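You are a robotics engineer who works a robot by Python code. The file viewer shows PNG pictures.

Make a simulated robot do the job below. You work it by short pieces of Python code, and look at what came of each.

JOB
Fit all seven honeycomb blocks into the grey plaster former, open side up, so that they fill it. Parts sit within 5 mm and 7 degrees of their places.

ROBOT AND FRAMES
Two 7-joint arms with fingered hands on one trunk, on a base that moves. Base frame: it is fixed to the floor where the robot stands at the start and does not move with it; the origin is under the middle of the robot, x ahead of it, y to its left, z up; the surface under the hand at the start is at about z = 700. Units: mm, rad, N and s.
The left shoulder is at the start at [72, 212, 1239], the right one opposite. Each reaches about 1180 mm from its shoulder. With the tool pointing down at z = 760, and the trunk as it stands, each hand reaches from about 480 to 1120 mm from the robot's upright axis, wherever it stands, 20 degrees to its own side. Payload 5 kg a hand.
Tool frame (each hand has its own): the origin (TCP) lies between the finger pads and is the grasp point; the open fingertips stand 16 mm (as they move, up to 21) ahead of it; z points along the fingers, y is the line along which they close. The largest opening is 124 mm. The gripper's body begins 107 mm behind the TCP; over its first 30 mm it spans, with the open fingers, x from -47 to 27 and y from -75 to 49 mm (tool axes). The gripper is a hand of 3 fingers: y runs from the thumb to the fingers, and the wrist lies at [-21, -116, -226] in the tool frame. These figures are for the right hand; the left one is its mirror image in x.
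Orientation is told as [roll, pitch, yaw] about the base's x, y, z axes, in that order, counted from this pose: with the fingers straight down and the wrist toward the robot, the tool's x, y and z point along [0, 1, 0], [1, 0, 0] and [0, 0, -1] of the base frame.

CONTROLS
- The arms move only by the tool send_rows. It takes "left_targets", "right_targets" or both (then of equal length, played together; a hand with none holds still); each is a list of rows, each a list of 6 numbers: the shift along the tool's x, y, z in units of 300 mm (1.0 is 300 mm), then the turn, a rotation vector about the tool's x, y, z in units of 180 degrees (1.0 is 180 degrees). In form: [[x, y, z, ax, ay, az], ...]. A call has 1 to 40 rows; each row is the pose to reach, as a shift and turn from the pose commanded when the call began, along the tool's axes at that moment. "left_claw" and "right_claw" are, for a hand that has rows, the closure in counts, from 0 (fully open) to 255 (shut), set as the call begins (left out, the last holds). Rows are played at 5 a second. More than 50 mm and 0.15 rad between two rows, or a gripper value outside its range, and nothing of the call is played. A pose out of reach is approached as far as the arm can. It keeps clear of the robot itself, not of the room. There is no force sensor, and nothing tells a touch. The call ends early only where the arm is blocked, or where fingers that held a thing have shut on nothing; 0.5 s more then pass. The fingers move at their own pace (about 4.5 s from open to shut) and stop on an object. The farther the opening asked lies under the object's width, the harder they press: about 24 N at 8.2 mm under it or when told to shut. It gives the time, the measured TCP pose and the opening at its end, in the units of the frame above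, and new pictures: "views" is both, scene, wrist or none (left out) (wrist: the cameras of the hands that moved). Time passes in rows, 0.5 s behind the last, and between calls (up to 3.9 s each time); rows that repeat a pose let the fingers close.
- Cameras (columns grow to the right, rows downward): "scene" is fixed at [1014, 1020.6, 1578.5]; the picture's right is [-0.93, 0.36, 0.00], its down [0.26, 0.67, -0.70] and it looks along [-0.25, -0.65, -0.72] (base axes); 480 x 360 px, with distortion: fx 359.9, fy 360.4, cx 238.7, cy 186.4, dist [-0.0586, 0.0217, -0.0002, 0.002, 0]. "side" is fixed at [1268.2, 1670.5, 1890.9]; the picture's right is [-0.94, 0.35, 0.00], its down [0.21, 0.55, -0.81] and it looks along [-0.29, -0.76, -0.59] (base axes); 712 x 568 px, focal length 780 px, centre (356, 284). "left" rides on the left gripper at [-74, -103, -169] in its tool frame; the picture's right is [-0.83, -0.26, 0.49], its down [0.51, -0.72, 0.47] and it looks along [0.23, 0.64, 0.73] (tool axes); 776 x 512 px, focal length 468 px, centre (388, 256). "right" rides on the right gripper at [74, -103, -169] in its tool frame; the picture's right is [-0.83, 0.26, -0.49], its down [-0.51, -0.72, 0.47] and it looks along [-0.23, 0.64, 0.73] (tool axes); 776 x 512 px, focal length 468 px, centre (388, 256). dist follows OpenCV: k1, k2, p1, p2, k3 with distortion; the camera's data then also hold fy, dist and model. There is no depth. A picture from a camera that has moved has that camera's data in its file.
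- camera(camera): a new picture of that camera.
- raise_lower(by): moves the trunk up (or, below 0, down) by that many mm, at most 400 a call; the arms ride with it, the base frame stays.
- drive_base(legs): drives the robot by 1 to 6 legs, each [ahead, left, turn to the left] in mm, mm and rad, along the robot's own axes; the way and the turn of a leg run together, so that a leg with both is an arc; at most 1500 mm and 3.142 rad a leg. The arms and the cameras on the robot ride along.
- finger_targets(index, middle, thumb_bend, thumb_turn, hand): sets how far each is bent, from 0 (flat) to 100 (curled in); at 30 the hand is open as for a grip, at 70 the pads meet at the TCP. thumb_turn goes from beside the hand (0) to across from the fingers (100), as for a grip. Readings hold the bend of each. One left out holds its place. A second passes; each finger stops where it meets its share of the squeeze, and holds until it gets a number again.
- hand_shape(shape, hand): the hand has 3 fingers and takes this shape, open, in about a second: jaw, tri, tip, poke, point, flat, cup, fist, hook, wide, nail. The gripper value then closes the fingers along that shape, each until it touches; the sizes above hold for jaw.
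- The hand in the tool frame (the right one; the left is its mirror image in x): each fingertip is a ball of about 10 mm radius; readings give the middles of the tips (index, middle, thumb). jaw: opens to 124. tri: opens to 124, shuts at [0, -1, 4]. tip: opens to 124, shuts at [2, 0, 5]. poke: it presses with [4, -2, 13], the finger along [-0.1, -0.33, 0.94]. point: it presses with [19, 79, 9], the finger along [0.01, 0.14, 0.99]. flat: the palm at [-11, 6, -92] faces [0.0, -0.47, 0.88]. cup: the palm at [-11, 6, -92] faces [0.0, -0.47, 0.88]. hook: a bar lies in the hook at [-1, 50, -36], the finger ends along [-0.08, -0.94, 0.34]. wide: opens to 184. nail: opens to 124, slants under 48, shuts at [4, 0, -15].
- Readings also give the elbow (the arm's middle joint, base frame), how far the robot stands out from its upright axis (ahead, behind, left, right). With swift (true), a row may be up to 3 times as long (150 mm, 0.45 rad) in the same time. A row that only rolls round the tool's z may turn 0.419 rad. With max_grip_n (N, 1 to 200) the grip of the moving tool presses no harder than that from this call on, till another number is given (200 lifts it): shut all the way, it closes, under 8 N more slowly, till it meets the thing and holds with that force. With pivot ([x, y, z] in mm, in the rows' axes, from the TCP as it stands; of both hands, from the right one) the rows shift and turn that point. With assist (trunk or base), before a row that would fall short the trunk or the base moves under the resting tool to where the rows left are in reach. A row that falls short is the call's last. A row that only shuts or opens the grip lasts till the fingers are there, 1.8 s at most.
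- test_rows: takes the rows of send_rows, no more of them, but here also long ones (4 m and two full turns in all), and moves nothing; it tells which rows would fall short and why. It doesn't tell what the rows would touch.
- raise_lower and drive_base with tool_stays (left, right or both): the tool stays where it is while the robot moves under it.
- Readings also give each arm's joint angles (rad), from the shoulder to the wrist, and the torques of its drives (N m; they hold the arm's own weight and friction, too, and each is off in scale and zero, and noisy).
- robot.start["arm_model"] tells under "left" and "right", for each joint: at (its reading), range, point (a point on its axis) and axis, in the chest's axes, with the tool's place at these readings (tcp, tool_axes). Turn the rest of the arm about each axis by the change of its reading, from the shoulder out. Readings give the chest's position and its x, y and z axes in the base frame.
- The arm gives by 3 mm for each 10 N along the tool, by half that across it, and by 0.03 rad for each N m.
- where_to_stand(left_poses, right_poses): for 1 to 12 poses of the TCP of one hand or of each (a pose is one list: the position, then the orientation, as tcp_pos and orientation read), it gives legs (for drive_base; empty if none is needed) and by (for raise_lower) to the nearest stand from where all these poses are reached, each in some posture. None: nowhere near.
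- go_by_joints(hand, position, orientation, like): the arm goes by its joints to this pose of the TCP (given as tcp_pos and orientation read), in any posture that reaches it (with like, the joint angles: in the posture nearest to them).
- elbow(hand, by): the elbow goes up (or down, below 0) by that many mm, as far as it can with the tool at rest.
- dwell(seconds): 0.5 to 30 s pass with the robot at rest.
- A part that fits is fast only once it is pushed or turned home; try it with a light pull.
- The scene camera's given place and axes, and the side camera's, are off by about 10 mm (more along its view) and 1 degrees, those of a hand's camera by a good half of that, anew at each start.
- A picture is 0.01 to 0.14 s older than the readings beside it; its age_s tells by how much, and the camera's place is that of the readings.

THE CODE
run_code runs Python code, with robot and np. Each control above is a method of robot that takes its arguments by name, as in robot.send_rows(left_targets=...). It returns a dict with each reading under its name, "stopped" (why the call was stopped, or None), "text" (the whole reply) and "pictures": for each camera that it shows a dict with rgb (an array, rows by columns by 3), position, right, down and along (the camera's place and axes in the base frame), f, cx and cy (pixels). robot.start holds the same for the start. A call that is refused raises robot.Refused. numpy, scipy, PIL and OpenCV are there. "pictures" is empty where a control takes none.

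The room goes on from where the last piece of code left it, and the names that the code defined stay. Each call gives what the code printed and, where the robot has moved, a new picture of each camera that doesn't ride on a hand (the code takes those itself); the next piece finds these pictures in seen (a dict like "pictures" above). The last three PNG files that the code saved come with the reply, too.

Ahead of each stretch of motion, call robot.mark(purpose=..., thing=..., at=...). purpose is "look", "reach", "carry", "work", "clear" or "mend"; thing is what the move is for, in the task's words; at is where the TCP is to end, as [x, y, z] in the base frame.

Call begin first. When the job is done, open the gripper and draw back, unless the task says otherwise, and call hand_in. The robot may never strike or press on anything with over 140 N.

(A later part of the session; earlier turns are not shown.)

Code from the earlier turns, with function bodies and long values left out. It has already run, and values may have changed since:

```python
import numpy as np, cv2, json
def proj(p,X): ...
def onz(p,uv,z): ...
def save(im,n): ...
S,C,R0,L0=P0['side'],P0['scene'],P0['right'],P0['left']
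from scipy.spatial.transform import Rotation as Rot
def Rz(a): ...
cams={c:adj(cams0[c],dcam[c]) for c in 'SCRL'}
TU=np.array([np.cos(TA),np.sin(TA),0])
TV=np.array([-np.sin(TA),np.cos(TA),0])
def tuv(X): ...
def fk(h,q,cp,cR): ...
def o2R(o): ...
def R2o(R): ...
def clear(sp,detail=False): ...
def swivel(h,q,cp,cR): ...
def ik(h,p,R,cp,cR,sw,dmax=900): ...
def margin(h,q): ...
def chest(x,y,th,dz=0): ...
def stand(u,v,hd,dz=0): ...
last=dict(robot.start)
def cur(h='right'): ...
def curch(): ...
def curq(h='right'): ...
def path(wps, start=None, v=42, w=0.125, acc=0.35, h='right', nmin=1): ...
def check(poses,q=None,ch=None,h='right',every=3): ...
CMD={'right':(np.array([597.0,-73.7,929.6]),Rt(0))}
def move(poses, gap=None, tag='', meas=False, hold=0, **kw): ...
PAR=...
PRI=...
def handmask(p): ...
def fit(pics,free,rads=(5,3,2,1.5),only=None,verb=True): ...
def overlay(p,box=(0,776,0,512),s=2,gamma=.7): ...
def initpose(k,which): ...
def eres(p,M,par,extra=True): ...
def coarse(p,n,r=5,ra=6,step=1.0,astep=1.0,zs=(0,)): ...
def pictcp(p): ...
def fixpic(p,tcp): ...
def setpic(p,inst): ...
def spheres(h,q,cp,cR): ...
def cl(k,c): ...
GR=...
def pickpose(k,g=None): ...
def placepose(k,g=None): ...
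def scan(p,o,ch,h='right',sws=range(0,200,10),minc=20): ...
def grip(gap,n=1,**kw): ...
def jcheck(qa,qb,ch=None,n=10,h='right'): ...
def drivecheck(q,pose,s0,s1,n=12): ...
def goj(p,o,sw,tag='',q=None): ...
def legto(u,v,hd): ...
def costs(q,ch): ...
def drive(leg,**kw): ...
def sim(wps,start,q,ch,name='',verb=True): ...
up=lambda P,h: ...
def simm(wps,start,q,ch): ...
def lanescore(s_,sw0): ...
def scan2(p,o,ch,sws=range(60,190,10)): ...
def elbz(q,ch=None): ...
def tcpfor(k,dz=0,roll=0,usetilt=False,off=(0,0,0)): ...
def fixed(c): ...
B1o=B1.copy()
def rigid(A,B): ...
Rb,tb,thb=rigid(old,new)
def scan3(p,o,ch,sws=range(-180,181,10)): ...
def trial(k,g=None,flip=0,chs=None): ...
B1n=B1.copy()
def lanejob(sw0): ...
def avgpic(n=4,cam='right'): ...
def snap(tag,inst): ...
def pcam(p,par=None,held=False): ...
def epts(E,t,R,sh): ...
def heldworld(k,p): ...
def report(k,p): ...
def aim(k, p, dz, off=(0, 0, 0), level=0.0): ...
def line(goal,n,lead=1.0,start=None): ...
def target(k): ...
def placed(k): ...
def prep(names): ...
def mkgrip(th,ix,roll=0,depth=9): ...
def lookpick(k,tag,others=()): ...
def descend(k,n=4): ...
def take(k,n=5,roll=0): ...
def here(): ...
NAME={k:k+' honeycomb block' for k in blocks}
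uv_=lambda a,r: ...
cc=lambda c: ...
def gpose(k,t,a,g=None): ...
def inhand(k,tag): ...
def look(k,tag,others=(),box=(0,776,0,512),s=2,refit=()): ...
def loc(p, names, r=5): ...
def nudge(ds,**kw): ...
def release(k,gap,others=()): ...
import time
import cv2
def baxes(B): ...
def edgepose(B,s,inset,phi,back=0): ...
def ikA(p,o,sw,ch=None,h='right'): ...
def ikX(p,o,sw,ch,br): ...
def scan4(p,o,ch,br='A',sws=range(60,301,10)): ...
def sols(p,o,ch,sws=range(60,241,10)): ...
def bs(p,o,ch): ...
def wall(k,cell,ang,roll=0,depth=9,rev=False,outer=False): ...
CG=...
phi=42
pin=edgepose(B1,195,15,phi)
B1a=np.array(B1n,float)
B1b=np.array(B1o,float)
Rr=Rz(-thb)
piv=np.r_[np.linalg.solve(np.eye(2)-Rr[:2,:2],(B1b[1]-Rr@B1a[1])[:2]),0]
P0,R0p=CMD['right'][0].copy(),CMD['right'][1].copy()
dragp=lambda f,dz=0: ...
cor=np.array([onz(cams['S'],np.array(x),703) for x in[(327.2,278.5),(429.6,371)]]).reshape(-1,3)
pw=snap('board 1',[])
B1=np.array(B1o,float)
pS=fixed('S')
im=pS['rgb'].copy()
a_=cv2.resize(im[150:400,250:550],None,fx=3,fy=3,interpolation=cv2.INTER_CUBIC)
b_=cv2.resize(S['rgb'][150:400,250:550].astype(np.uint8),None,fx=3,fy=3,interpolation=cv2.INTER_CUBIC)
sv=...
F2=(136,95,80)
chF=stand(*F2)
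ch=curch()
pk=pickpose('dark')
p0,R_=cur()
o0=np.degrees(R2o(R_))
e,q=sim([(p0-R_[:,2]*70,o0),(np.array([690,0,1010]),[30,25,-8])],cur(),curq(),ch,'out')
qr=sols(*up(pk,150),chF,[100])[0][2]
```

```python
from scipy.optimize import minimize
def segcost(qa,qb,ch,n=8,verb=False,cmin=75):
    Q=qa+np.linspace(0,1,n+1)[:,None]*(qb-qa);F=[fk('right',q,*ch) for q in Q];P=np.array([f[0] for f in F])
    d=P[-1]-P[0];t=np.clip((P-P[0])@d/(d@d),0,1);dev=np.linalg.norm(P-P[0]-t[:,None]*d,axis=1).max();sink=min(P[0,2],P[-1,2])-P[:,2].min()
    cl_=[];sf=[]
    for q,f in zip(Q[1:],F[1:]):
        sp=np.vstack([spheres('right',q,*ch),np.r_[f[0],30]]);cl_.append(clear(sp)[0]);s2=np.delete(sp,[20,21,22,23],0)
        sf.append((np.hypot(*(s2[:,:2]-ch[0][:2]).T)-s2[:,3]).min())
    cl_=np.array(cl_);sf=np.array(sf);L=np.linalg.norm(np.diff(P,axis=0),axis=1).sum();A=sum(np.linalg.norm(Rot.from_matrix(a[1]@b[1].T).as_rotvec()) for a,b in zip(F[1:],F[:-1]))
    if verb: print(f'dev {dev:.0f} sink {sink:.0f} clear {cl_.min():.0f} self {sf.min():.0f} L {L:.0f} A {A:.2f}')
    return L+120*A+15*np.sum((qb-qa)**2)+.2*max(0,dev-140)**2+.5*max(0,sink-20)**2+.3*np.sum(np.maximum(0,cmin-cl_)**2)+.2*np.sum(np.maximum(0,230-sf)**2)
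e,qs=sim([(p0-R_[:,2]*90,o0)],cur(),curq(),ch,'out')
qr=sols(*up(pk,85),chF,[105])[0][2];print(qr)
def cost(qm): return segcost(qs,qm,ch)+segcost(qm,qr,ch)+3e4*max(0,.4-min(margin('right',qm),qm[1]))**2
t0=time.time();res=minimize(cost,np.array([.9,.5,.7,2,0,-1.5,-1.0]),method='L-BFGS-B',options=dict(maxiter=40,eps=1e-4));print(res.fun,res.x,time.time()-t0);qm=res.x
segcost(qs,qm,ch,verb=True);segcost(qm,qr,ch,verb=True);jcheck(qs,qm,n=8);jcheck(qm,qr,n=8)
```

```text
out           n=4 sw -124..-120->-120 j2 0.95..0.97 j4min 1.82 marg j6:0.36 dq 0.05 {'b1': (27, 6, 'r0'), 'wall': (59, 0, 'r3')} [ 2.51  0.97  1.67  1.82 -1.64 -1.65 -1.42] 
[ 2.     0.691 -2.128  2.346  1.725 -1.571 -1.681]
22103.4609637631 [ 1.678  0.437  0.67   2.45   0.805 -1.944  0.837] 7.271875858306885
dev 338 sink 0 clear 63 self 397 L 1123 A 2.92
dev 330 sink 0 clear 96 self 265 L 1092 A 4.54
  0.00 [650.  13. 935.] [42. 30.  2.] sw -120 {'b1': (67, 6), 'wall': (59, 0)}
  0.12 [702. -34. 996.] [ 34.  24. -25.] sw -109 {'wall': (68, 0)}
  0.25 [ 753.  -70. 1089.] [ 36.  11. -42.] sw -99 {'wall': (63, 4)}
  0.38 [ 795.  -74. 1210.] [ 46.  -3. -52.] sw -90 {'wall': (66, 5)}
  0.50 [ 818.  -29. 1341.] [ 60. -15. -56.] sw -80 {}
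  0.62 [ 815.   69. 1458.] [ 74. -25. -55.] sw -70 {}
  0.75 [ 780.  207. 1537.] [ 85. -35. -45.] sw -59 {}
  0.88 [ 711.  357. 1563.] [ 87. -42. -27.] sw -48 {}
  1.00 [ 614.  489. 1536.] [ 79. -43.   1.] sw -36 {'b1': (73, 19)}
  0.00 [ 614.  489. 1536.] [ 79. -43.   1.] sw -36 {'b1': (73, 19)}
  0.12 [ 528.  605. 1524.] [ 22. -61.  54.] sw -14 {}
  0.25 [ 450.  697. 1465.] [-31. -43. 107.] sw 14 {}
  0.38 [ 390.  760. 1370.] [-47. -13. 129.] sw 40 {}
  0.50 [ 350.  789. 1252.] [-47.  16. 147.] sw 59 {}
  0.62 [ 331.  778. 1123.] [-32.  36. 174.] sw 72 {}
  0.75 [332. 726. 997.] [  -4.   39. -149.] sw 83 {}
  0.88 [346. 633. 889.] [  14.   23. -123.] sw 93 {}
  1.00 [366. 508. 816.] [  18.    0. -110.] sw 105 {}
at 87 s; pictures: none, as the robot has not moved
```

```python
R2=[]
for x0 in([2.2,.9,.2,.6,-.3,-1.5,-1.4],[2.0,.7,-.6,.9,.5,-1.5,-1.2],[.7,.45,.9,2.0,0,-1.6,-.5]):
    res=minimize(cost,np.array(x0),method='L-BFGS-B',bounds=[(a-.8,a+.8) for a in x0],options=dict(maxiter=50,eps=1e-4));print(res.fun,res.x);R2.append((res.fun,res.x))
qm=min(R2,key=lambda t:t[0])[1]
segcost(qs,qm,ch,verb=True);segcost(qm,qr,ch,verb=True);jcheck(qs,qm,n=8);jcheck(qm,qr,n=8)
```

```text
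18367.917983379848 [ 2.448  0.115  1.     0.249 -1.1   -1.892 -0.6  ]
24446.129897825813 [ 2.502  0.202  0.2    0.482 -0.3   -1.806 -0.4  ]
28141.901525722267 [-0.1    0.426  1.42   2.246  0.355 -1.74  -0.143]
dev 335 sink 0 clear 50 self 343 L 1247 A 1.72
dev 282 sink 0 clear 103 self 265 L 1686 A 4.55
  0.00 [650.  13. 935.] [42. 30.  2.] sw -120 {'b1': (67, 6), 'wall': (59, 0)}
  0.12 [ 772.   11. 1006.] [34. 23.  6.] sw -117 {'wall': (50, 0)}
  0.25 [ 884.   56. 1094.] [27. 18. 12.] sw -113 {'wall': (85, 0)}
  0.38 [ 971.  144. 1187.] [21. 13. 20.] sw -107 {}
  0.50 [1024.  268. 1273.] [15. 11. 29.] sw -100 {}
  0.62 [1036.  414. 1343.] [ 9. 11. 39.] sw -92 {}
  0.75 [1007.  567. 1388.] [ 4. 14. 49.] sw -83 {}
  0.88 [ 941.  713. 1404.] [-0. 19. 58.] sw -73 {}
  1.00 [ 847.  836. 1392.] [-4. 26. 66.] sw -63 {}
  0.00 [ 847.  836. 1392.] [-4. 26. 66.] sw -63 {}
  0.12 [ 932.  756. 1450.] [-12.  14.  60.] sw -43 {}
  0.25 [ 955.  716. 1548.] [-28.   2.  62.] sw -20 {}
  0.38 [ 906.  751. 1633.] [-52.  -1.  74.] sw 7 {}
  0.50 [ 801.  859. 1628.] [-74.  14.  90.] sw 37 {}
  0.62 [ 675.  971. 1479.] [-83.  42. 109.] sw 64 {}
  0.75 [ 558.  979. 1209.] [-44.  67. 166.] sw 83 {}
  0.88 [458. 811. 938.] [  14.   44. -124.] sw 96 {}
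  1.00 [366. 508. 816.] [  18.    0. -110.] sw 105 {}
at 87 s; pictures: none, as the robot has not moved
```

```python
for P,O in(([700,60,1100],[20,5,-20]),([680,350,1120],[10,0,-60]),([500,520,1050],[15,0,-90])):
    print(P,O)
    for sw in range(-120,121,30):
        q=ikA(P,O,sw);print('  ',sw,None if q is None else (q.round(2),clear(spheres('right',q,*ch),True)))
```

```text
[700, 60, 1100] [20, 5, -20]
   -120 (array([ 2.66,  0.49,  1.38,  2.23, -1.33, -1.42, -1.45]), {})
   -90 (array([ 2.14,  0.58,  1.38,  2.23, -1.11, -1.87, -1.29]), {})
   -60 None
   -30 None
   0 None
   30 (array([-0.14,  0.63,  1.73,  2.23,  1.06, -1.96,  0.76]), {})
   60 (array([-0.68,  0.54,  1.77,  2.23,  1.29, -1.51,  0.95]), {})
   90 None
   120 None
[680, 350, 1120] [10, 0, -60]
   -120 None
   -90 None
   -60 (array([ 1.69, -0.35,  0.96,  2.44, -1.55, -1.49,  0.06]), {})
   -30 (array([ 1.34, -0.02,  0.67,  2.44, -1.41, -1.99,  0.11]), {})
   0 None
   30 None
   60 None
   90 None
   120 None
[500, 520, 1050] [15, 0, -90]
   -120 None
   -90 None
   -60 None
   -30 None
   0 None
   30 None
   60 None
   90 None
   120 (array([ 2.83,  0.83, -2.4 ,  2.41,  2.01, -1.74, -2.41]), {})
at 87 s; pictures: none, as the robot has not moved
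```

```python
out=[]
for P1,O1 in(([700,20,1030],[35,25,-5]),([760,30,1080],[30,20,-10]),([820,30,1080],[30,20,-10])):
    e,qa=sim([(p0-R_[:,2]*65,o0),(np.array(P1),O1)],cur(),curq(),ch,'out')
    def cost2(x):
        sw=np.degrees(swivel('right',x,*ch));p,R,_,_=fk('right',x,*ch)
        return segcost(qa,x,ch)+3e4*max(0,.4-min(margin('right',x),x[1]))**2+2*max(0,65-sw)**2+.1*max(0,1060-p[2])**2+.7*np.linalg.norm(p-[450,520,1000])+150*np.linalg.norm(Rot.from_matrix(R@o2R(np.radians([18,0,-110])).T).as_rotvec())
    res=minimize(cost2,np.array([-.5,.85,1.5,1.7,1.4,-1.6,.6]),method='L-BFGS-B',options=dict(maxiter=60,eps=1e-4));print(res.fun,res.x);segcost(qa,res.x,ch,verb=True);jcheck(qa,res.x,n=6);out.append((P1,O1,qa,res.x))
```

```text
out           n=6 sw -124..-115->-115 j2 0.81..0.96 j4min 1.85 marg j6:0.30 dq 0.07 {'b1': (30, 6, 'r0')} [ 2.54  0.81  1.5   1.86 -1.57 -1.7  -1.32] 
7151.590494961956 [-0.741  0.882  1.686  1.629  1.363 -1.659  0.118]
dev 153 sink 5 clear -15 self 400 L 490 A 2.10
  0.00 [ 700.   20. 1030.] [35. 25. -5.] sw -115 {'wall': (83, 0)}
  0.17 [ 766.  -86. 1030.] [ 14.  13. -27.] sw -85 {'wall': (61, 4)}
  0.33 [ 826. -158. 1070.] [  2.  -5. -30.] sw -55 {'b1': (33, 19), 'wall': (7, 5)}
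  0.50 [ 879. -169. 1111.] [ -5. -16. -19.] sw -25 {'b1': (-15, 18), 'wall': (6, 5)}
  0.67 [ 904. -131. 1116.] [ -9. -14.  -4.] sw 5 {'b1': (58, 19), 'wall': (46, 6)}
  0.83 [ 881.  -80. 1088.] [-6. -1.  6.] sw 35 {}
  1.00 [ 816.  -39. 1061.] [ 3. 19.  9.] sw 65 {'wall': (72, 14)}
out           n=8 sw -124..-114->-114 j2 0.71..0.97 j4min 1.84 marg j6:0.32 dq 0.06 {'b1': (30, 6, 'r0')} [ 2.55  0.71  1.44  1.84 -1.49 -1.66 -1.2 ] 
6426.033978647685 [-0.795  1.148  1.581  1.226  1.527 -1.665 -0.018]
dev 168 sink 0 clear -7 self 423 L 473 A 1.99
  0.00 [ 760.   30. 1080.] [ 30.  20. -10.] sw -114 {}
  0.17 [ 841.  -72. 1066.] [ 13.   7. -24.] sw -83 {'wall': (66, 4)}
  0.33 [ 906. -138. 1090.] [  2.  -8. -21.] sw -51 {'b1': (37, 19), 'wall': (15, 5)}
  0.50 [ 955. -145. 1114.] [ -6. -13.  -9.] sw -20 {'b1': (-7, 19), 'wall': (15, 5)}
  0.67 [ 973. -107. 1108.] [-7. -7.  5.] sw 11 {'b1': (65, 19), 'wall': (52, 4)}
  0.83 [ 952.  -54. 1076.] [-1.  8. 14.] sw 42 {'wall': (63, 0)}
  1.00 [ 901.   -6. 1036.] [11. 29. 17.] sw 72 {'wall': (69, 13)}
out           n=9 sw -124..-115->-115 j2 0.73..0.97 j4min 1.70 marg j6:0.33 dq 0.06 {'b1': (29, 6, 'r0')} [ 2.54  0.73  1.47  1.7  -1.47 -1.61 -1.07] 
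3772.775898592617 [ 0.416  1.313  0.664  0.57   2.5   -1.644  0.928]
dev 192 sink 0 clear 46 self 446 L 710 A 2.95
  0.00 [ 820.   30. 1080.] [ 30.  20. -10.] sw -115 {}
  0.17 [ 969.  -48. 1173.] [ 29.  -4. -25.] sw -88 {'wall': (48, 4)}
  0.33 [1075.   -1. 1273.] [ 37. -20. -20.] sw -60 {'wall': (68, 0)}
  0.50 [1113.  124. 1295.] [ 48. -20.  -5.] sw -32 {}
  0.67 [1089.  220. 1252.] [65. -4. 10.] sw -4 {'b1': (65, 19)}
  0.83 [1053.  236. 1210.] [89. 19. 24.] sw 25 {'b1': (74, 19)}
  1.00 [1053.  180. 1197.] [124.  37.  42.] sw 53 {'wall': (47, 0)}
at 87 s; pictures: none, as the robot has not moved
```

```python
def cem(f,x0,sig,it=14,n=40,seed=0):
    g=np.random.default_rng(seed);m=np.array(x0,float);Cv=np.diag(np.ones(len(m))*np.array(sig)**2);best=(f(m),m)
    for i in range(it):
        X=g.multivariate_normal(m,Cv,n);v=np.array([f(x) for x in X]);j=np.argsort(v)[:n//4]
        if v[j[0]]<best[0]: best=(v[j[0]],X[j[0]])
        D=X[j]-m;Cv=.55*Cv+.45*D.T@D/len(j);m=X[j].mean(0)
    return best
out=[];t0=time.time()
for P1,O1 in(([780,90,1150],[30,25,-5]),([850,130,1180],[30,25,0])):
    e,qa=sim([(p0-R_[:,2]*65,o0),(np.array([700,10,1030]),[36,28,0]),(np.array(P1),O1)],cur(),curq(),ch,'out')
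    v,x=cem(cost2,[-.5,.9,1.3,1.3,1.5,-1.6,.3],.25,it=22);print(v,x,time.time()-t0);segcost(qa,x,ch,verb=True);jcheck(qa,x,n=8);out.append((P1,O1,qa,x))
```

```text
out           n=11 sw -124..-110->-110 j2 0.59..0.96 j4min 1.77 marg j6:0.24 dq 0.07 {'b1': (29, 6, 'r0')} [ 2.53  0.59  1.37  1.78 -1.6  -1.77 -1.07] 
1808.0071931397079 [ 0.175  1.517  0.764  0.604  1.27  -1.622  0.173] 5.43491268157959
dev 139 sink 0 clear 65 self 438 L 484 A 1.55
  0.00 [ 780.   90. 1150.] [30. 25. -5.] sw -110 {}
  0.12 [ 867.   10. 1151.] [ 18.  14. -17.] sw -89 {}
  0.25 [ 944.  -42. 1171.] [ 10.   4. -19.] sw -68 {'wall': (79, 4)}
  0.38 [1011.  -57. 1187.] [  4.  -3. -15.] sw -46 {'wall': (65, 4)}
  0.50 [1059.  -43. 1181.] [ 1. -5. -8.] sw -24 {'b1': (77, 19), 'wall': (75, 4)}
  0.62 [1084.  -20. 1152.] [ 1.  0. -3.] sw -2 {'b1': (77, 19)}
  0.75 [1084.   -1. 1113.] [ 3.  9. -1.] sw 20 {'wall': (89, 0)}
  0.88 [1070.    9. 1080.] [ 7. 19. -3.] sw 42 {'wall': (81, 0)}
  1.00 [1055.   16. 1062.] [  9.  29. -10.] sw 64 {'wall': (72, 0)}
out           n=12 sw -124..-110->-110 j2 0.56..0.96 j4min 1.60 marg j6:0.22 dq 0.07 {'b1': (30, 6, 'r0')} [ 2.53  0.56  1.39  1.6  -1.59 -1.78 -0.94] 
1585.964893739223 [ 0.235  1.537  0.694  0.601  1.282 -1.614  0.69 ] 11.266101598739624
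dev 91 sink 0 clear 77 self 435 L 380 A 1.28
  0.00 [ 850.  130. 1180.] [30. 25. -0.] sw -110 {}
  0.12 [ 931.   64. 1162.] [ 22.  17. -15.] sw -90 {}
  0.25 [ 997.   15. 1162.] [ 17.   9. -21.] sw -69 {}
  0.38 [1050.   -7. 1166.] [ 15.   3. -22.] sw -47 {'wall': (82, 4)}
  0.50 [1085.   -6. 1159.] [ 14.   1. -20.] sw -25 {'b1': (82, 19), 'wall': (77, 4)}
  0.62 [1100.    6. 1138.] [ 14.   5. -18.] sw -3 {'b1': (81, 19), 'wall': (81, 4)}
  0.75 [1099.   18. 1111.] [ 15.  13. -20.] sw 20 {'wall': (84, 4)}
  0.88 [1088.   26. 1090.] [ 15.  23. -25.] sw 42 {'wall': (80, 0)}
  1.00 [1080.   35. 1080.] [ 14.  32. -36.] sw 64 {'wall': (79, 0)}
at 87 s; pictures: none, as the robot has not moved
```

```python
if abs(np.degrees(PAR['blue0'][5])+40.9)<1:
    PAR['blue0'][5]+=np.radians(120);PRI['blue0']=(PAR['blue0'].copy(),PRI['blue0'][1])
for roll in(12,16,20):
  GR['blue']=wall('blue',8,0,roll);pk=pickpose('blue');print(pk)
  for F in((136,95,80),(136,95,88),(145,110,85)):
    print(F,[(s[1],round(s[3][0]),s[3][2],round(s[4],2),s[2][:4].round(2).tolist()) for s in sols(*pk,stand(*F),range(150,211,10))[:3]])
for F in((136,95,80),(136,95,88),(145,110,85),(140,70,85)):
    print(F,bs(*pickpose('dark'),stand(*F)),bs(*pickpose('white',CG['white'][0][0]),stand(*F)))
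```

```text
(array([1060.09 ,  555.309,  732.556]), array([12.   ,  0.   , 71.056]))
(136, 95, 80) [(170, 28, 10, np.float64(0.29), [-0.86, 2.01, -0.05, 0.95]), (180, 29, 10, np.float64(0.27), [-0.88, 2.09, -0.19, 0.95]), (160, 25, 10, np.float64(0.28), [-0.87, 1.94, 0.11, 0.95])]
(136, 95, 88) [(180, 30, 10, np.float64(0.39), [-0.76, 1.92, -0.31, 0.96]), (170, 29, 10, np.float64(0.46), [-0.7, 1.84, -0.22, 0.96]), (190, 29, 10, np.float64(0.32), [-0.84, 1.99, -0.4, 0.96])]
(145, 110, 85) [(180, 34, 10, np.float64(0.4), [-0.75, 1.97, -0.32, 1.01]), (170, 33, 10, np.float64(0.46), [-0.69, 1.89, -0.22, 1.01]), (190, 33, 10, np.float64(0.33), [-0.82, 2.05, -0.41, 1.01])]
(array([1060.304,  555.235,  732.312]), array([16.   ,  0.   , 71.056]))
(136, 95, 80) [(170, 22, 10, np.float64(0.21), [-0.95, 2.0, 0.03, 0.87]), (180, 23, 10, np.float64(0.2), [-0.95, 2.07, -0.13, 0.87]), (160, 19, 10, np.float64(0.19), [-0.97, 1.93, 0.21, 0.87])]
(136, 95, 88) [(170, 23, 10, np.float64(0.33), [-0.83, 1.83, -0.1, 0.89]), (180, 24, 10, np.float64(0.29), [-0.86, 1.9, -0.22, 0.89]), (160, 20, 10, np.float64(0.29), [-0.82, 1.76, 0.05, 0.89])]
(145, 110, 85) [(170, 28, 10, np.float64(0.36), [-0.8, 1.88, -0.12, 0.94]), (180, 29, 10, np.float64(0.32), [-0.84, 1.95, -0.24, 0.94]), (160, 24, 10, np.float64(0.3), [-0.78, 1.8, 0.02, 0.94])]
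(array([1060.502,  555.167,  732.053]), array([20.   ,  0.   , 71.056]))
(136, 95, 80) [(180, 16, 10, np.float64(0.11), [-1.04, 2.06, -0.05, 0.79]), (170, 15, 10, np.float64(0.1), [-1.05, 1.99, 0.12, 0.79]), (190, 15, 10, np.float64(0.09), [-1.06, 2.12, -0.2, 0.79])]
(136, 95, 88) [(170, 16, 10, np.float64(0.16), [-0.99, 1.82, 0.07, 0.8]), (180, 17, 10, np.float64(0.15), [-1.0, 1.88, -0.09, 0.8]), (190, 16, 10, np.float64(0.12), [-1.03, 1.95, -0.23, 0.8])]
(145, 110, 85) [(170, 22, 10, np.float64(0.23), [-0.93, 1.86, 0.0, 0.86]), (180, 22, 10, np.float64(0.21), [-0.94, 1.93, -0.14, 0.86]), (160, 19, 10, np.float64(0.2), [-0.95, 1.79, 0.19, 0.86])]
(136, 95, 80)   67b1 m0.29 j4=2.22 100..110        38b2 m0.30 j4=1.00 160..180     
(136, 95, 88)   66b1 m0.23 j4=2.28 100..110        39b2 m0.43 j4=1.03 140..190     
(145, 110, 85)   70b1 m0.22 j4=2.29 100..110        42b2 m0.43 j4=1.08 140..190     
(140, 70, 85)   68b1 m0.30 j4=2.21 100..110        39b2 m0.35 j4=1.01 150..190
at 87 s; pictures: none, as the robot has not moved
```

```python
GR['blue']=wall('blue',8,0,9);F2=(142,90,85)
robot.mark(purpose='clear',thing='instruction board',at=[850,130,1180])
grip(16)
p0,R_=cur();o0=np.degrees(R2o(R_))
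ps=path([(p0-R_[:,2]*65,o0),(np.array([700,10,1030]),[36,28,0]),(np.array([850,130,1180]),[30,21,0])]);qa=check(ps,every=4)
move(ps,gap=24,meas=True)
qb=np.array([0.2,1.54,0.62,0.6,1.4,-1.5,-0.2])
segcost(curq(),qb,curch(),verb=True);jcheck(curq(),qb,n=8)
for f in np.linspace(0,1,5):
    c_=stand(*(np.array([88,357,53.8])*(1-f)+np.array(F2)*f));print(fk('right',qb,*c_)[0].round(0),clear(spheres('right',qb,*c_),True),clear(spheres('left',curq('left'),*c_),True),tuv(fk('left',curq('left'),*c_)[2][3]))
```

```text
t 88.5 stopped None tcp [614.3, 71.6, 876.8] ori [41.83 30.31  1.89] gap 18.6 [[2.5, 18.9, 4.8], [-12.1, -5.8, -61.5], [-0.5, -19.8, 3.5]] [63.0, 95.0, 64.0, 100.0]
  q [ 2.501  0.944  1.819  1.963 -1.595 -1.515 -1.541] sw -124.9 clear {'b1': (20, 6)} chest [  35.5  407.7 1248.4] base [2.8, 367.4, 0.939] tq [9.2, -11.95, -10.09, -0.15, 0.1, -1.21, 0.12]
   0 [621.  57. 887.] q [ 2.5   0.95  1.79  1.93 -1.61 -1.54 -1.51] sw -124 {'b1': (30, 6)} 
   3 [673.  14. 983.] q [ 2.52  0.9   1.59  1.82 -1.64 -1.7  -1.38] sw -117 {'b1': (77, 6), 'wall': (64, 0)} 
   7 [ 768.   41. 1112.] q [ 2.55  0.72  1.4   1.71 -1.61 -1.78 -1.18] sw -112 {'wall': (89, 0)} 
   11 [ 850.  130. 1180.] q [ 2.54  0.55  1.39  1.64 -1.55 -1.75 -0.99] sw -111 {} 
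t 91.4 stopped None tcp [849.4, 131.9, 1179.9] ori [29.97 20.91  0.46] gap 25.1 [[1.3, 22.0, 5.1], [-12.7, -3.7, -55.8], [-0.6, -23.6, 2.9]] [61.0, 93.0, 62.0, 100.0]
  q [ 2.548  0.541  1.396  1.646 -1.55  -1.749 -0.991] sw -111.5 clear {} chest [  35.3  407.6 1248.4] base [2.7, 367.4, 0.939] tq [21.74, -13.13, -12.08, -5.66, 0.94, -0.45, 0.14]
dev 125 sink 0 clear 78 self 433 L 444 A 1.55
  0.00 [ 849.  132. 1180.] [30. 21.  0.] sw -111 {}
  0.12 [ 932.   56. 1168.] [ 18.  11. -10.] sw -90 {}
  0.25 [1001.    3. 1176.] [  9.   0. -11.] sw -68 {}
  0.38 [1057.  -16. 1183.] [ 1. -6. -5.] sw -45 {}
  0.50 [1096.   -8. 1172.] [-4. -7.  4.] sw -22 {'b1': (80, 19)}
  0.62 [1113.    8. 1140.] [-5. -2. 11.] sw 1 {'b1': (78, 19)}
  0.75 [1107.   18. 1099.] [-3.  6. 15.] sw 24 {}
  0.88 [1088.   20. 1066.] [ 1. 14. 15.] sw 47 {}
  1.00 [1071.   20. 1051.] [ 5. 22. 10.] sw 71 {'wall': (86, 0)}
[1071.   24. 1051.] {} {} [-300.  865. 1025.]
[1137.  110. 1051.] {} {} [-352.  741. 1025.]
[1182.  200. 1051.] {} {} [-396.  609. 1025.]
[1206.  291. 1051.] {} {} [-430.  469. 1025.]
[1210.  380. 1051.] {} {} [-454.  323. 1025.]
at 91 s; pictures: scene, side
```

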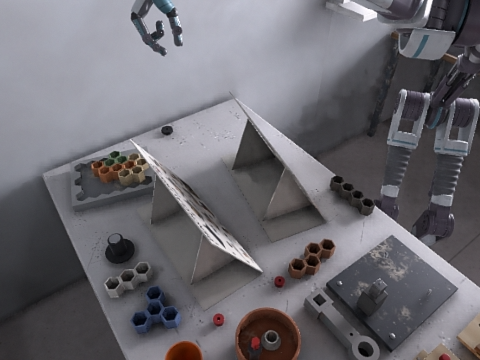

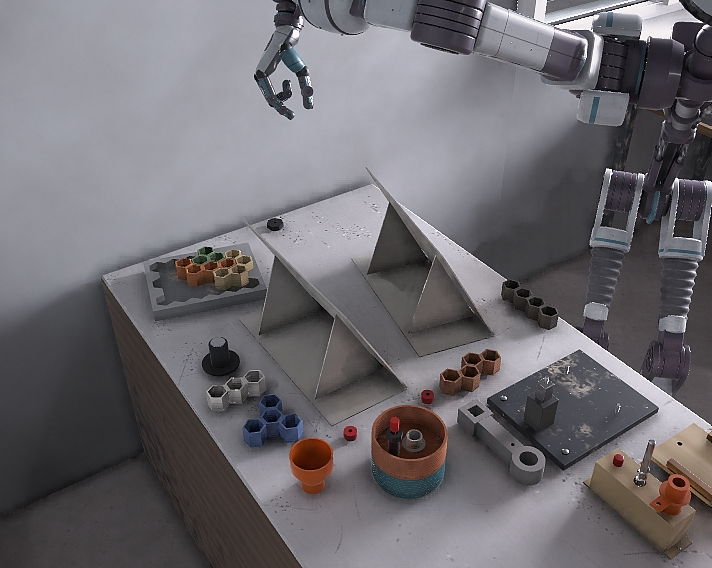

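```python
ch=curch();qa=curq()
def rob(x,verb=False):
    p,R,_,_=fk('right',x,*ch);sw=np.degrees(swivel('right',x,*ch));w=0
    for d in(-7,0,7):
        L=ik('right',p,R,*ch,np.radians(sw+d),dmax=915)
        if not len(L): return 1e6
        y=min(L,key=lambda y:np.abs(y-x).sum())
        if verb: print(y.round(2),end=' ')
        w=max(w,segcost(qa,y,ch,verb=verb))
    return w+2*max(0,65-sw)**2+.1*max(0,1040-p[2])**2+3e4*max(0,.6-x[3])**2+300*np.linalg.norm(Rot.from_matrix(R@o2R(np.radians([9,10,25])).T).as_rotvec())
print(rob(qb,True))
v,x=cem(rob,qb,.15,it=14,n=32);print(v,x);rob(x,True);jcheck(qa,x,n=8)
for z in(0,450,750): print(z,[tuv(np.array(onz(cams['S'],np.array(px),z)).ravel()) for px in((690,125),(705,150),(640,200))])
print(proj(cams['S'],np.array([u*TU+v_*TV+[0,0,z] for u,v_,z in((-530,323,1025),(-530,323,0),(-300,0,0),(142,-200,0),(142,-200,1200))])))
```

```text
[ 0.56  1.51  0.38  0.6   1.28 -1.54 -0.21] dev 169 sink 0 clear 86 self 431 L 528 A 1.62
[ 0.2   1.54  0.62  0.6   1.4  -1.5  -0.2 ] dev 125 sink 0 clear 78 self 433 L 445 A 1.55
[ 1.85  1.59 -1.14  0.6   1.52 -1.46 -0.2 ] dev 440 sink 0 clear 86 self 425 L 1175 A 2.59
19815.191092972345
1028.2873976326275 [ 0.438  1.481  0.572  0.622  1.167 -1.466 -0.325]
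[ 0.62  1.45  0.51  0.62  1.05 -1.5  -0.34] dev 146 sink 0 clear 80 self 430 L 490 A 1.47
[ 0.44  1.48  0.57  0.62  1.17 -1.47 -0.33] dev 133 sink 0 clear 80 self 431 L 471 A 1.50
[ 0.15  1.51  0.75  0.62  1.28 -1.43 -0.31] dev 104 sink 0 clear 68 self 433 L 426 A 1.47
  0.00 [ 849.  132. 1180.] [30. 21.  0.] sw -111 {}
  0.12 [ 928.   57. 1175.] [18. 11. -9.] sw -92 {}
  0.25 [ 996.    6. 1187.] [  8.   1. -10.] sw -71 {}
  0.38 [1054.  -13. 1198.] [-0. -6. -5.] sw -50 {}
  0.50 [1098.   -7. 1190.] [-6. -7.  3.] sw -28 {}
  0.62 [1122.    7. 1158.] [-9. -4. 11.] sw -6 {'b1': (83, 19)}
  0.75 [1124.   15. 1112.] [-8.  3. 15.] sw 15 {}
  0.88 [1109.    9. 1070.] [-4. 10. 16.] sw 37 {}
  1.00 [1088.   -6. 1047.] [-1. 17. 13.] sw 59 {'wall': (80, 0)}
0 [array([-2112.,  -972.,     0.]), array([-1926.,  -736.,     0.]), array([-1241.,  -585.,     0.])]
450 [array([-1222.,  -425.,   450.]), array([-1080.,  -245.,   450.]), array([-558., -130.,  450.])]
750 [array([-629.,  -61.,  750.]), array([-516.,   82.,  750.]), array([-103.,  173.,  750.])]
[[809.554  91.63 ]
 [709.922 367.084]
 [595.04  341.139]
 [467.184 355.981]
 [503.202  21.674]]
at 91 s; pictures: none, as the robot has not moved
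```

```python
ims=np.mean([fixed('S')['rgb'].astype(float) for i in range(4)],0)
g=lambda im:cv2.resize((255*(np.clip(im[0:400,560:712],0,255)/255)**.6).astype(np.uint8),None,fx=3,fy=3,interpolation=cv2.INTER_CUBIC)
imc=np.mean([fixed('C')['rgb'].astype(float) for i in range(4)],0)
gc=lambda im:cv2.resize((255*(np.clip(im[0:240,370:480],0,255)/255)**.6).astype(np.uint8),None,fx=5,fy=5,interpolation=cv2.INTER_CUBIC)
save(np.hstack([g(ims),g(S['rgb'].astype(float)),gc(imc),gc(C['rgb'].astype(float))]),'s.png')
c_=stand(*F2);sp=spheres('left',curq('left'),*c_);print(np.c_[sp[:,:3]@TU,sp[:,:3]@TV,sp[:,2:]].round(0)[[0,6,9,14,19,22]])
```

```text
[[-173.  592. 1239.   56.]
 [-108.  732. 1058.   24.]
 [ -79.  564. 1192.   24.]
 [-309.  484. 1140.   80.]
 [-454.  323. 1025.   75.]
 [-193.  250. 1156.   58.]]
at 91 s; pictures: none, as the robot has not moved
```

```python
save(np.hstack([g(ims),g(S['rgb'].astype(float))]),'s1.png');save(np.hstack([gc(imc),gc(C['rgb'].astype(float))]),'s2.png')
```

```text
at 91 s; pictures: s1.png, s2.png
```

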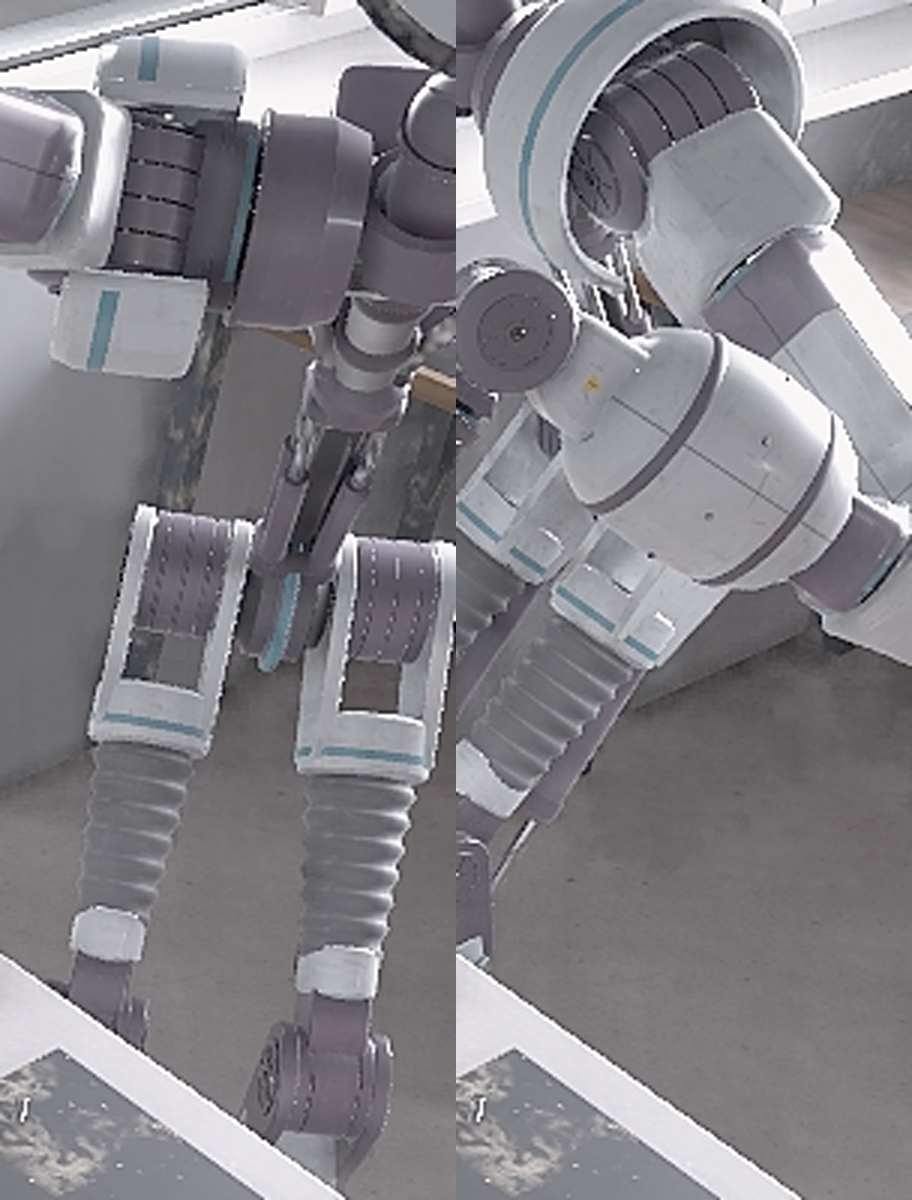

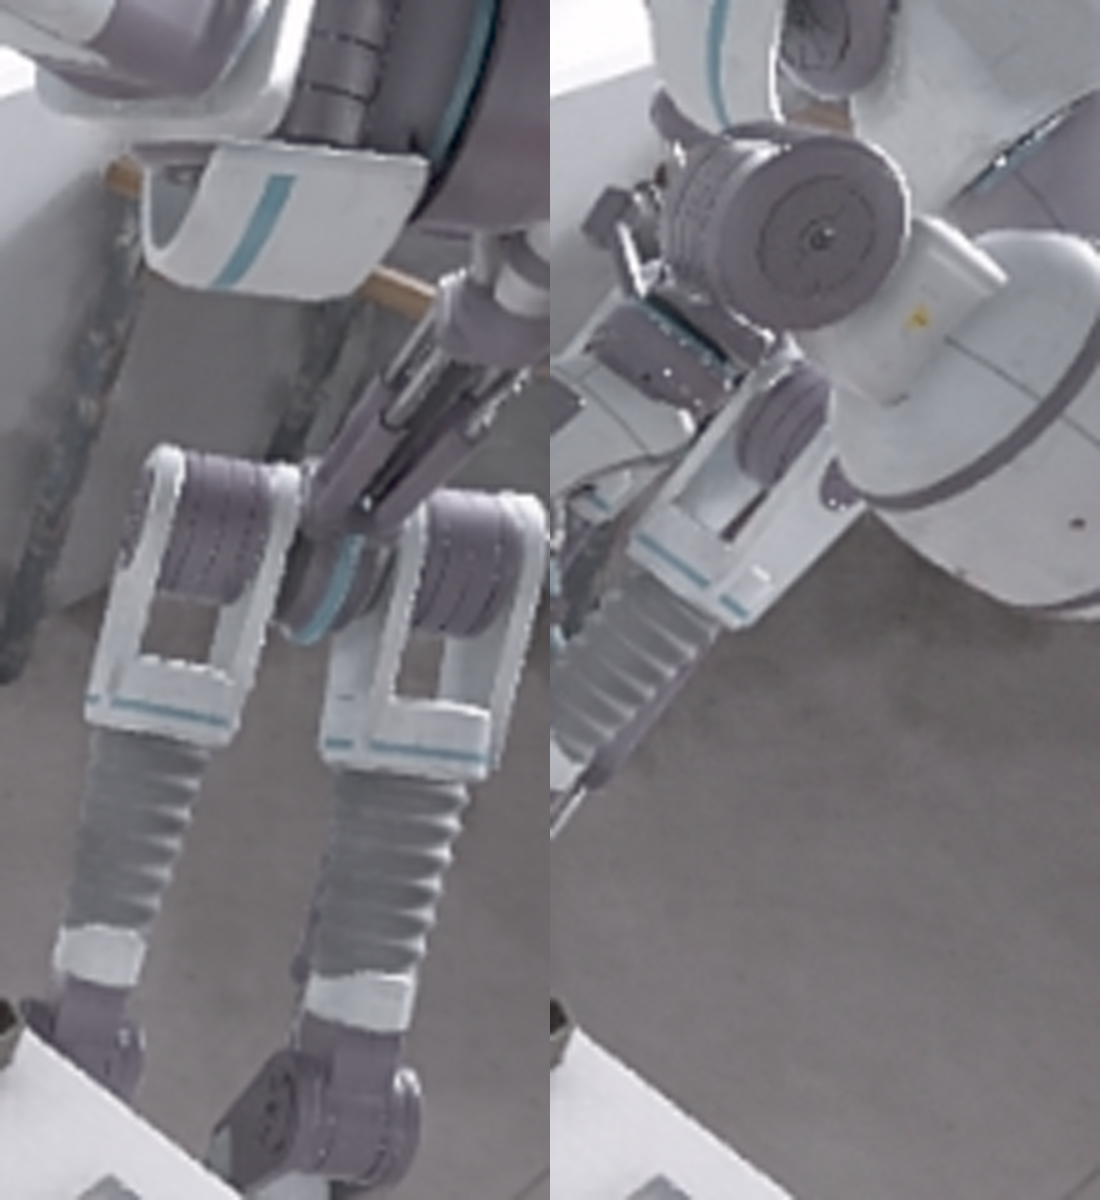

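```python
leg=tuv(np.array(onz(cams['C'],np.array((371.,136)),0)).ravel());print(leg,[tuv(np.array(onz(cams['C'],np.array((392.,33)),z)).ravel()) for z in(600,680,750)])
if leg[0]<-650:
    robot.mark(purpose='reach',thing=NAME['blue'],at=pickpose('blue')[0].tolist())
    p,R,_,_=fk('right',x,*curch());goj(p,np.degrees(R2o(R)),None,q=x)
    print(legto(*F2))
    for f in np.linspace(0,1,5):
        L=legto(*F2);a=L[2]*f+1e-6;x0,y0,th=last['robot x, y, heading'];d=Rz(th)[:2,:2]@(np.array([[np.sin(a),np.cos(a)-1],[1-np.cos(a),np.sin(a)]])/a)@(np.array(L[:2])*f)
        c_=chest(x0+d[0],y0+d[1],th+a);print(tuv(np.array([x0+d[0],y0+d[1],0])),fk('right',curq(),*c_)[0].round(0),clear(spheres('right',curq(),*c_),True))
```

```text
[-718. -362.    0.] [array([-976., -596.,  600.]), array([-797., -486.,  680.]), array([-640., -389.,  750.])]
asked q [ 0.438  1.481  0.572  0.622  1.167 -1.466 -0.325]
t 98.7 stopped None tcp [1088.4, -5.5, 1046.9] ori [-0.97 17.36 13.41] gap 25.1 [[1.3, 22.0, 5.1], [-12.7, -3.7, -55.8], [-0.6, -23.6, 2.9]] [61.0, 93.0, 62.0, 100.0]
  q [ 0.506  1.47   0.548  0.623  1.127 -1.48  -0.333] sw 56.6 clear {'wall': (81, 0)} chest [  35.1  408.1 1247.5] base [2.7, 367.4, 0.939] tq [9.53, 41.34, 5.66, 12.78, 0.28, 0.63, 0.19]
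[-193.15956303665772, -196.41727339971118, 0.5445298641951802]
[ 88. 357.   0.] [1088.   -2. 1048.] {'wall': (84, 0)}
[ 88. 288.   0.] [1144.   81. 1048.] {}
[ 97. 220.   0.] [1188.  172. 1048.] {}
[115. 153.   0.] [1219.  268. 1048.] {}
[142.  90.   0.] [1237.  367. 1048.] {}
at 99 s; pictures: scene, side
```

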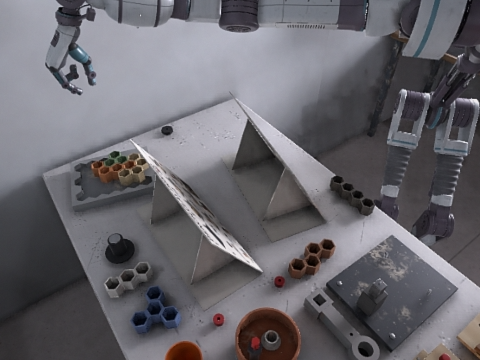

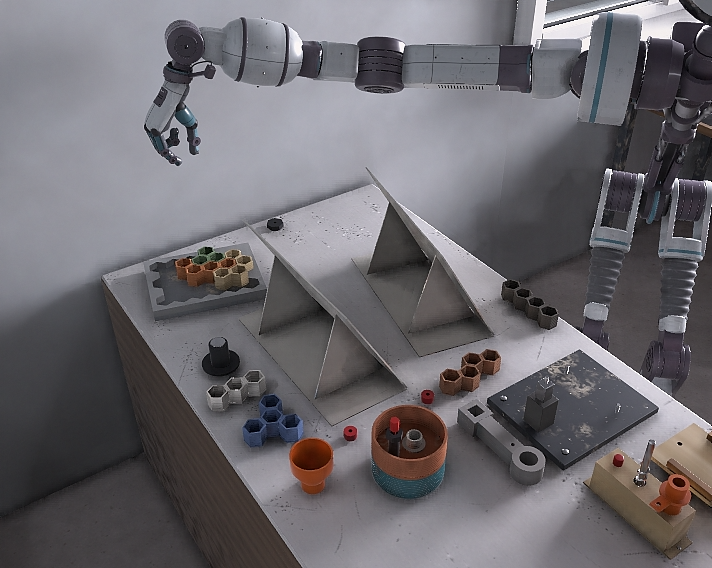

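```python
drive(legto(*F2))
ch=curch();pk=pickpose('blue');SS=sols(*pk,ch,range(150,211,5))
for s in SS[:6]: print(s[1],s[2].round(2),s[3],round(s[4],2))
qp=SS[0][2]
for h in(70,140):
    e,qh=sim([up(pk,h)],(pk[0],o2R(np.radians(pk[1]))),qp,ch,'lift');segcost(curq(),qh,ch,verb=True);jcheck(curq(),qh,n=8)
```

```text
t 101.5 stopped None tcp [1237.6, 355.1, 1046.3] ori [-0.92 17.36 44.12] gap 25.1 [[1.3, 22.0, 5.1], [-12.7, -3.7, -55.8], [-0.6, -23.6, 2.9]] [61.0, 93.0, 62.0, 100.0]
  q [ 0.504  1.468  0.555  0.625  1.121 -1.482 -0.335] sw 56.2 clear {} chest [ 122.   172.3 1247.7] base [118.0, 117.7, 1.477] tq [10.0, 41.65, 5.05, 11.57, 0.49, 0.6, 0.31]
  stand [142.  87.   0.] 84.6258663408226 elbow [ 825.  -38. 1207.] [585.0, 260.0, 732.0, 1169.0]
170 [-0.7   1.94 -0.21  1.04 -2.27 -0.59 -1.66] (np.float64(34.91132183822809), 'b2', 6) 0.45
175 [-0.73  1.98 -0.26  1.04 -2.15 -0.63 -1.7 ] (np.float64(34.90693496984453), 'b2', 6) 0.43
180 [-0.75  2.02 -0.31  1.04 -2.05 -0.67 -1.74] (np.float64(34.90284806748538), 'b2', 6) 0.4
185 [-0.78  2.06 -0.36  1.04 -1.95 -0.71 -1.77] (np.float64(34.899066908709734), 'b2', 6) 0.37
190 [-0.82  2.1  -0.41  1.04 -1.86 -0.75 -1.79] (np.float64(34.35061280234527), 'b2', 10) 0.34
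165 [-0.68  1.9  -0.15  1.04 -2.39 -0.56 -1.6 ] (np.float64(33.546501137024336), 'b2', 10) 0.47
lift          n=3 sw 170..171->171 j2 1.95..2.00 j4min 1.07 marg j1:0.54 dq 0.14 {'b2': (19, 9, 'r1')} [-0.4   2.   -0.48  1.14 -2.28 -0.61 -1.62] 
dev 411 sink 0 clear 25 self 463 L 1433 A 6.16
  0.00 [1238.  355. 1046.] [-1. 17. 44.] sw 56 {}
  0.12 [1312.  262. 1097.] [-45.  25.  36.] sw 71 {}
  0.25 [1361.  240. 1226.] [-93.  31.  24.] sw 85 {}
  0.38 [1363.  324. 1356.] [-143.   29.    8.] sw 100 {}
  0.50 [1315.  485. 1406.] [171.  16.  -2.] sw 114 {}
  0.62 [1232.  648. 1334.] [130.  -2.  -1.] sw 128 {}
  0.75 [1144.  732. 1161.] [ 88. -17.  16.] sw 142 {}
  0.88 [1080.  695.  958.] [ 44. -18.  44.] sw 156 {}
  1.00 [1060.  555.  803.] [ 9. -0. 71.] sw 171 {'b2': (25, 9)}
lift          n=5 sw 170..173->173 j2 1.95..2.10 j4min 1.06 marg j2:0.47 dq 0.14 {'b2': (19, 9, 'r1')} [-0.23  2.1  -0.67  1.21 -2.27 -0.65 -1.57] 
dev 450 sink 0 clear 81 self 450 L 1430 A 6.15
  0.00 [1238.  355. 1046.] [-1. 17. 44.] sw 56 {}
  0.12 [1311.  267. 1109.] [-46.  25.  36.] sw 71 {}
  0.25 [1357.  250. 1248.] [-93.  29.  24.] sw 86 {}
  0.38 [1353.  337. 1387.] [-143.   26.    9.] sw 101 {}
  0.50 [1296.  499. 1443.] [172.  14.  -0.] sw 116 {}
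  0.62 [1208.  659. 1377.] [131.  -4.   2.] sw 130 {}
  0.75 [1122.  739. 1210.] [ 88. -19.  19.] sw 144 {}
  0.88 [1068.  698. 1015.] [ 44. -18.  46.] sw 159 {}
  1.00 [1060.  555.  873.] [ 9. -0. 71.] sw 173 {'b2': (81, 9)}
at 102 s; pictures: scene, side
```

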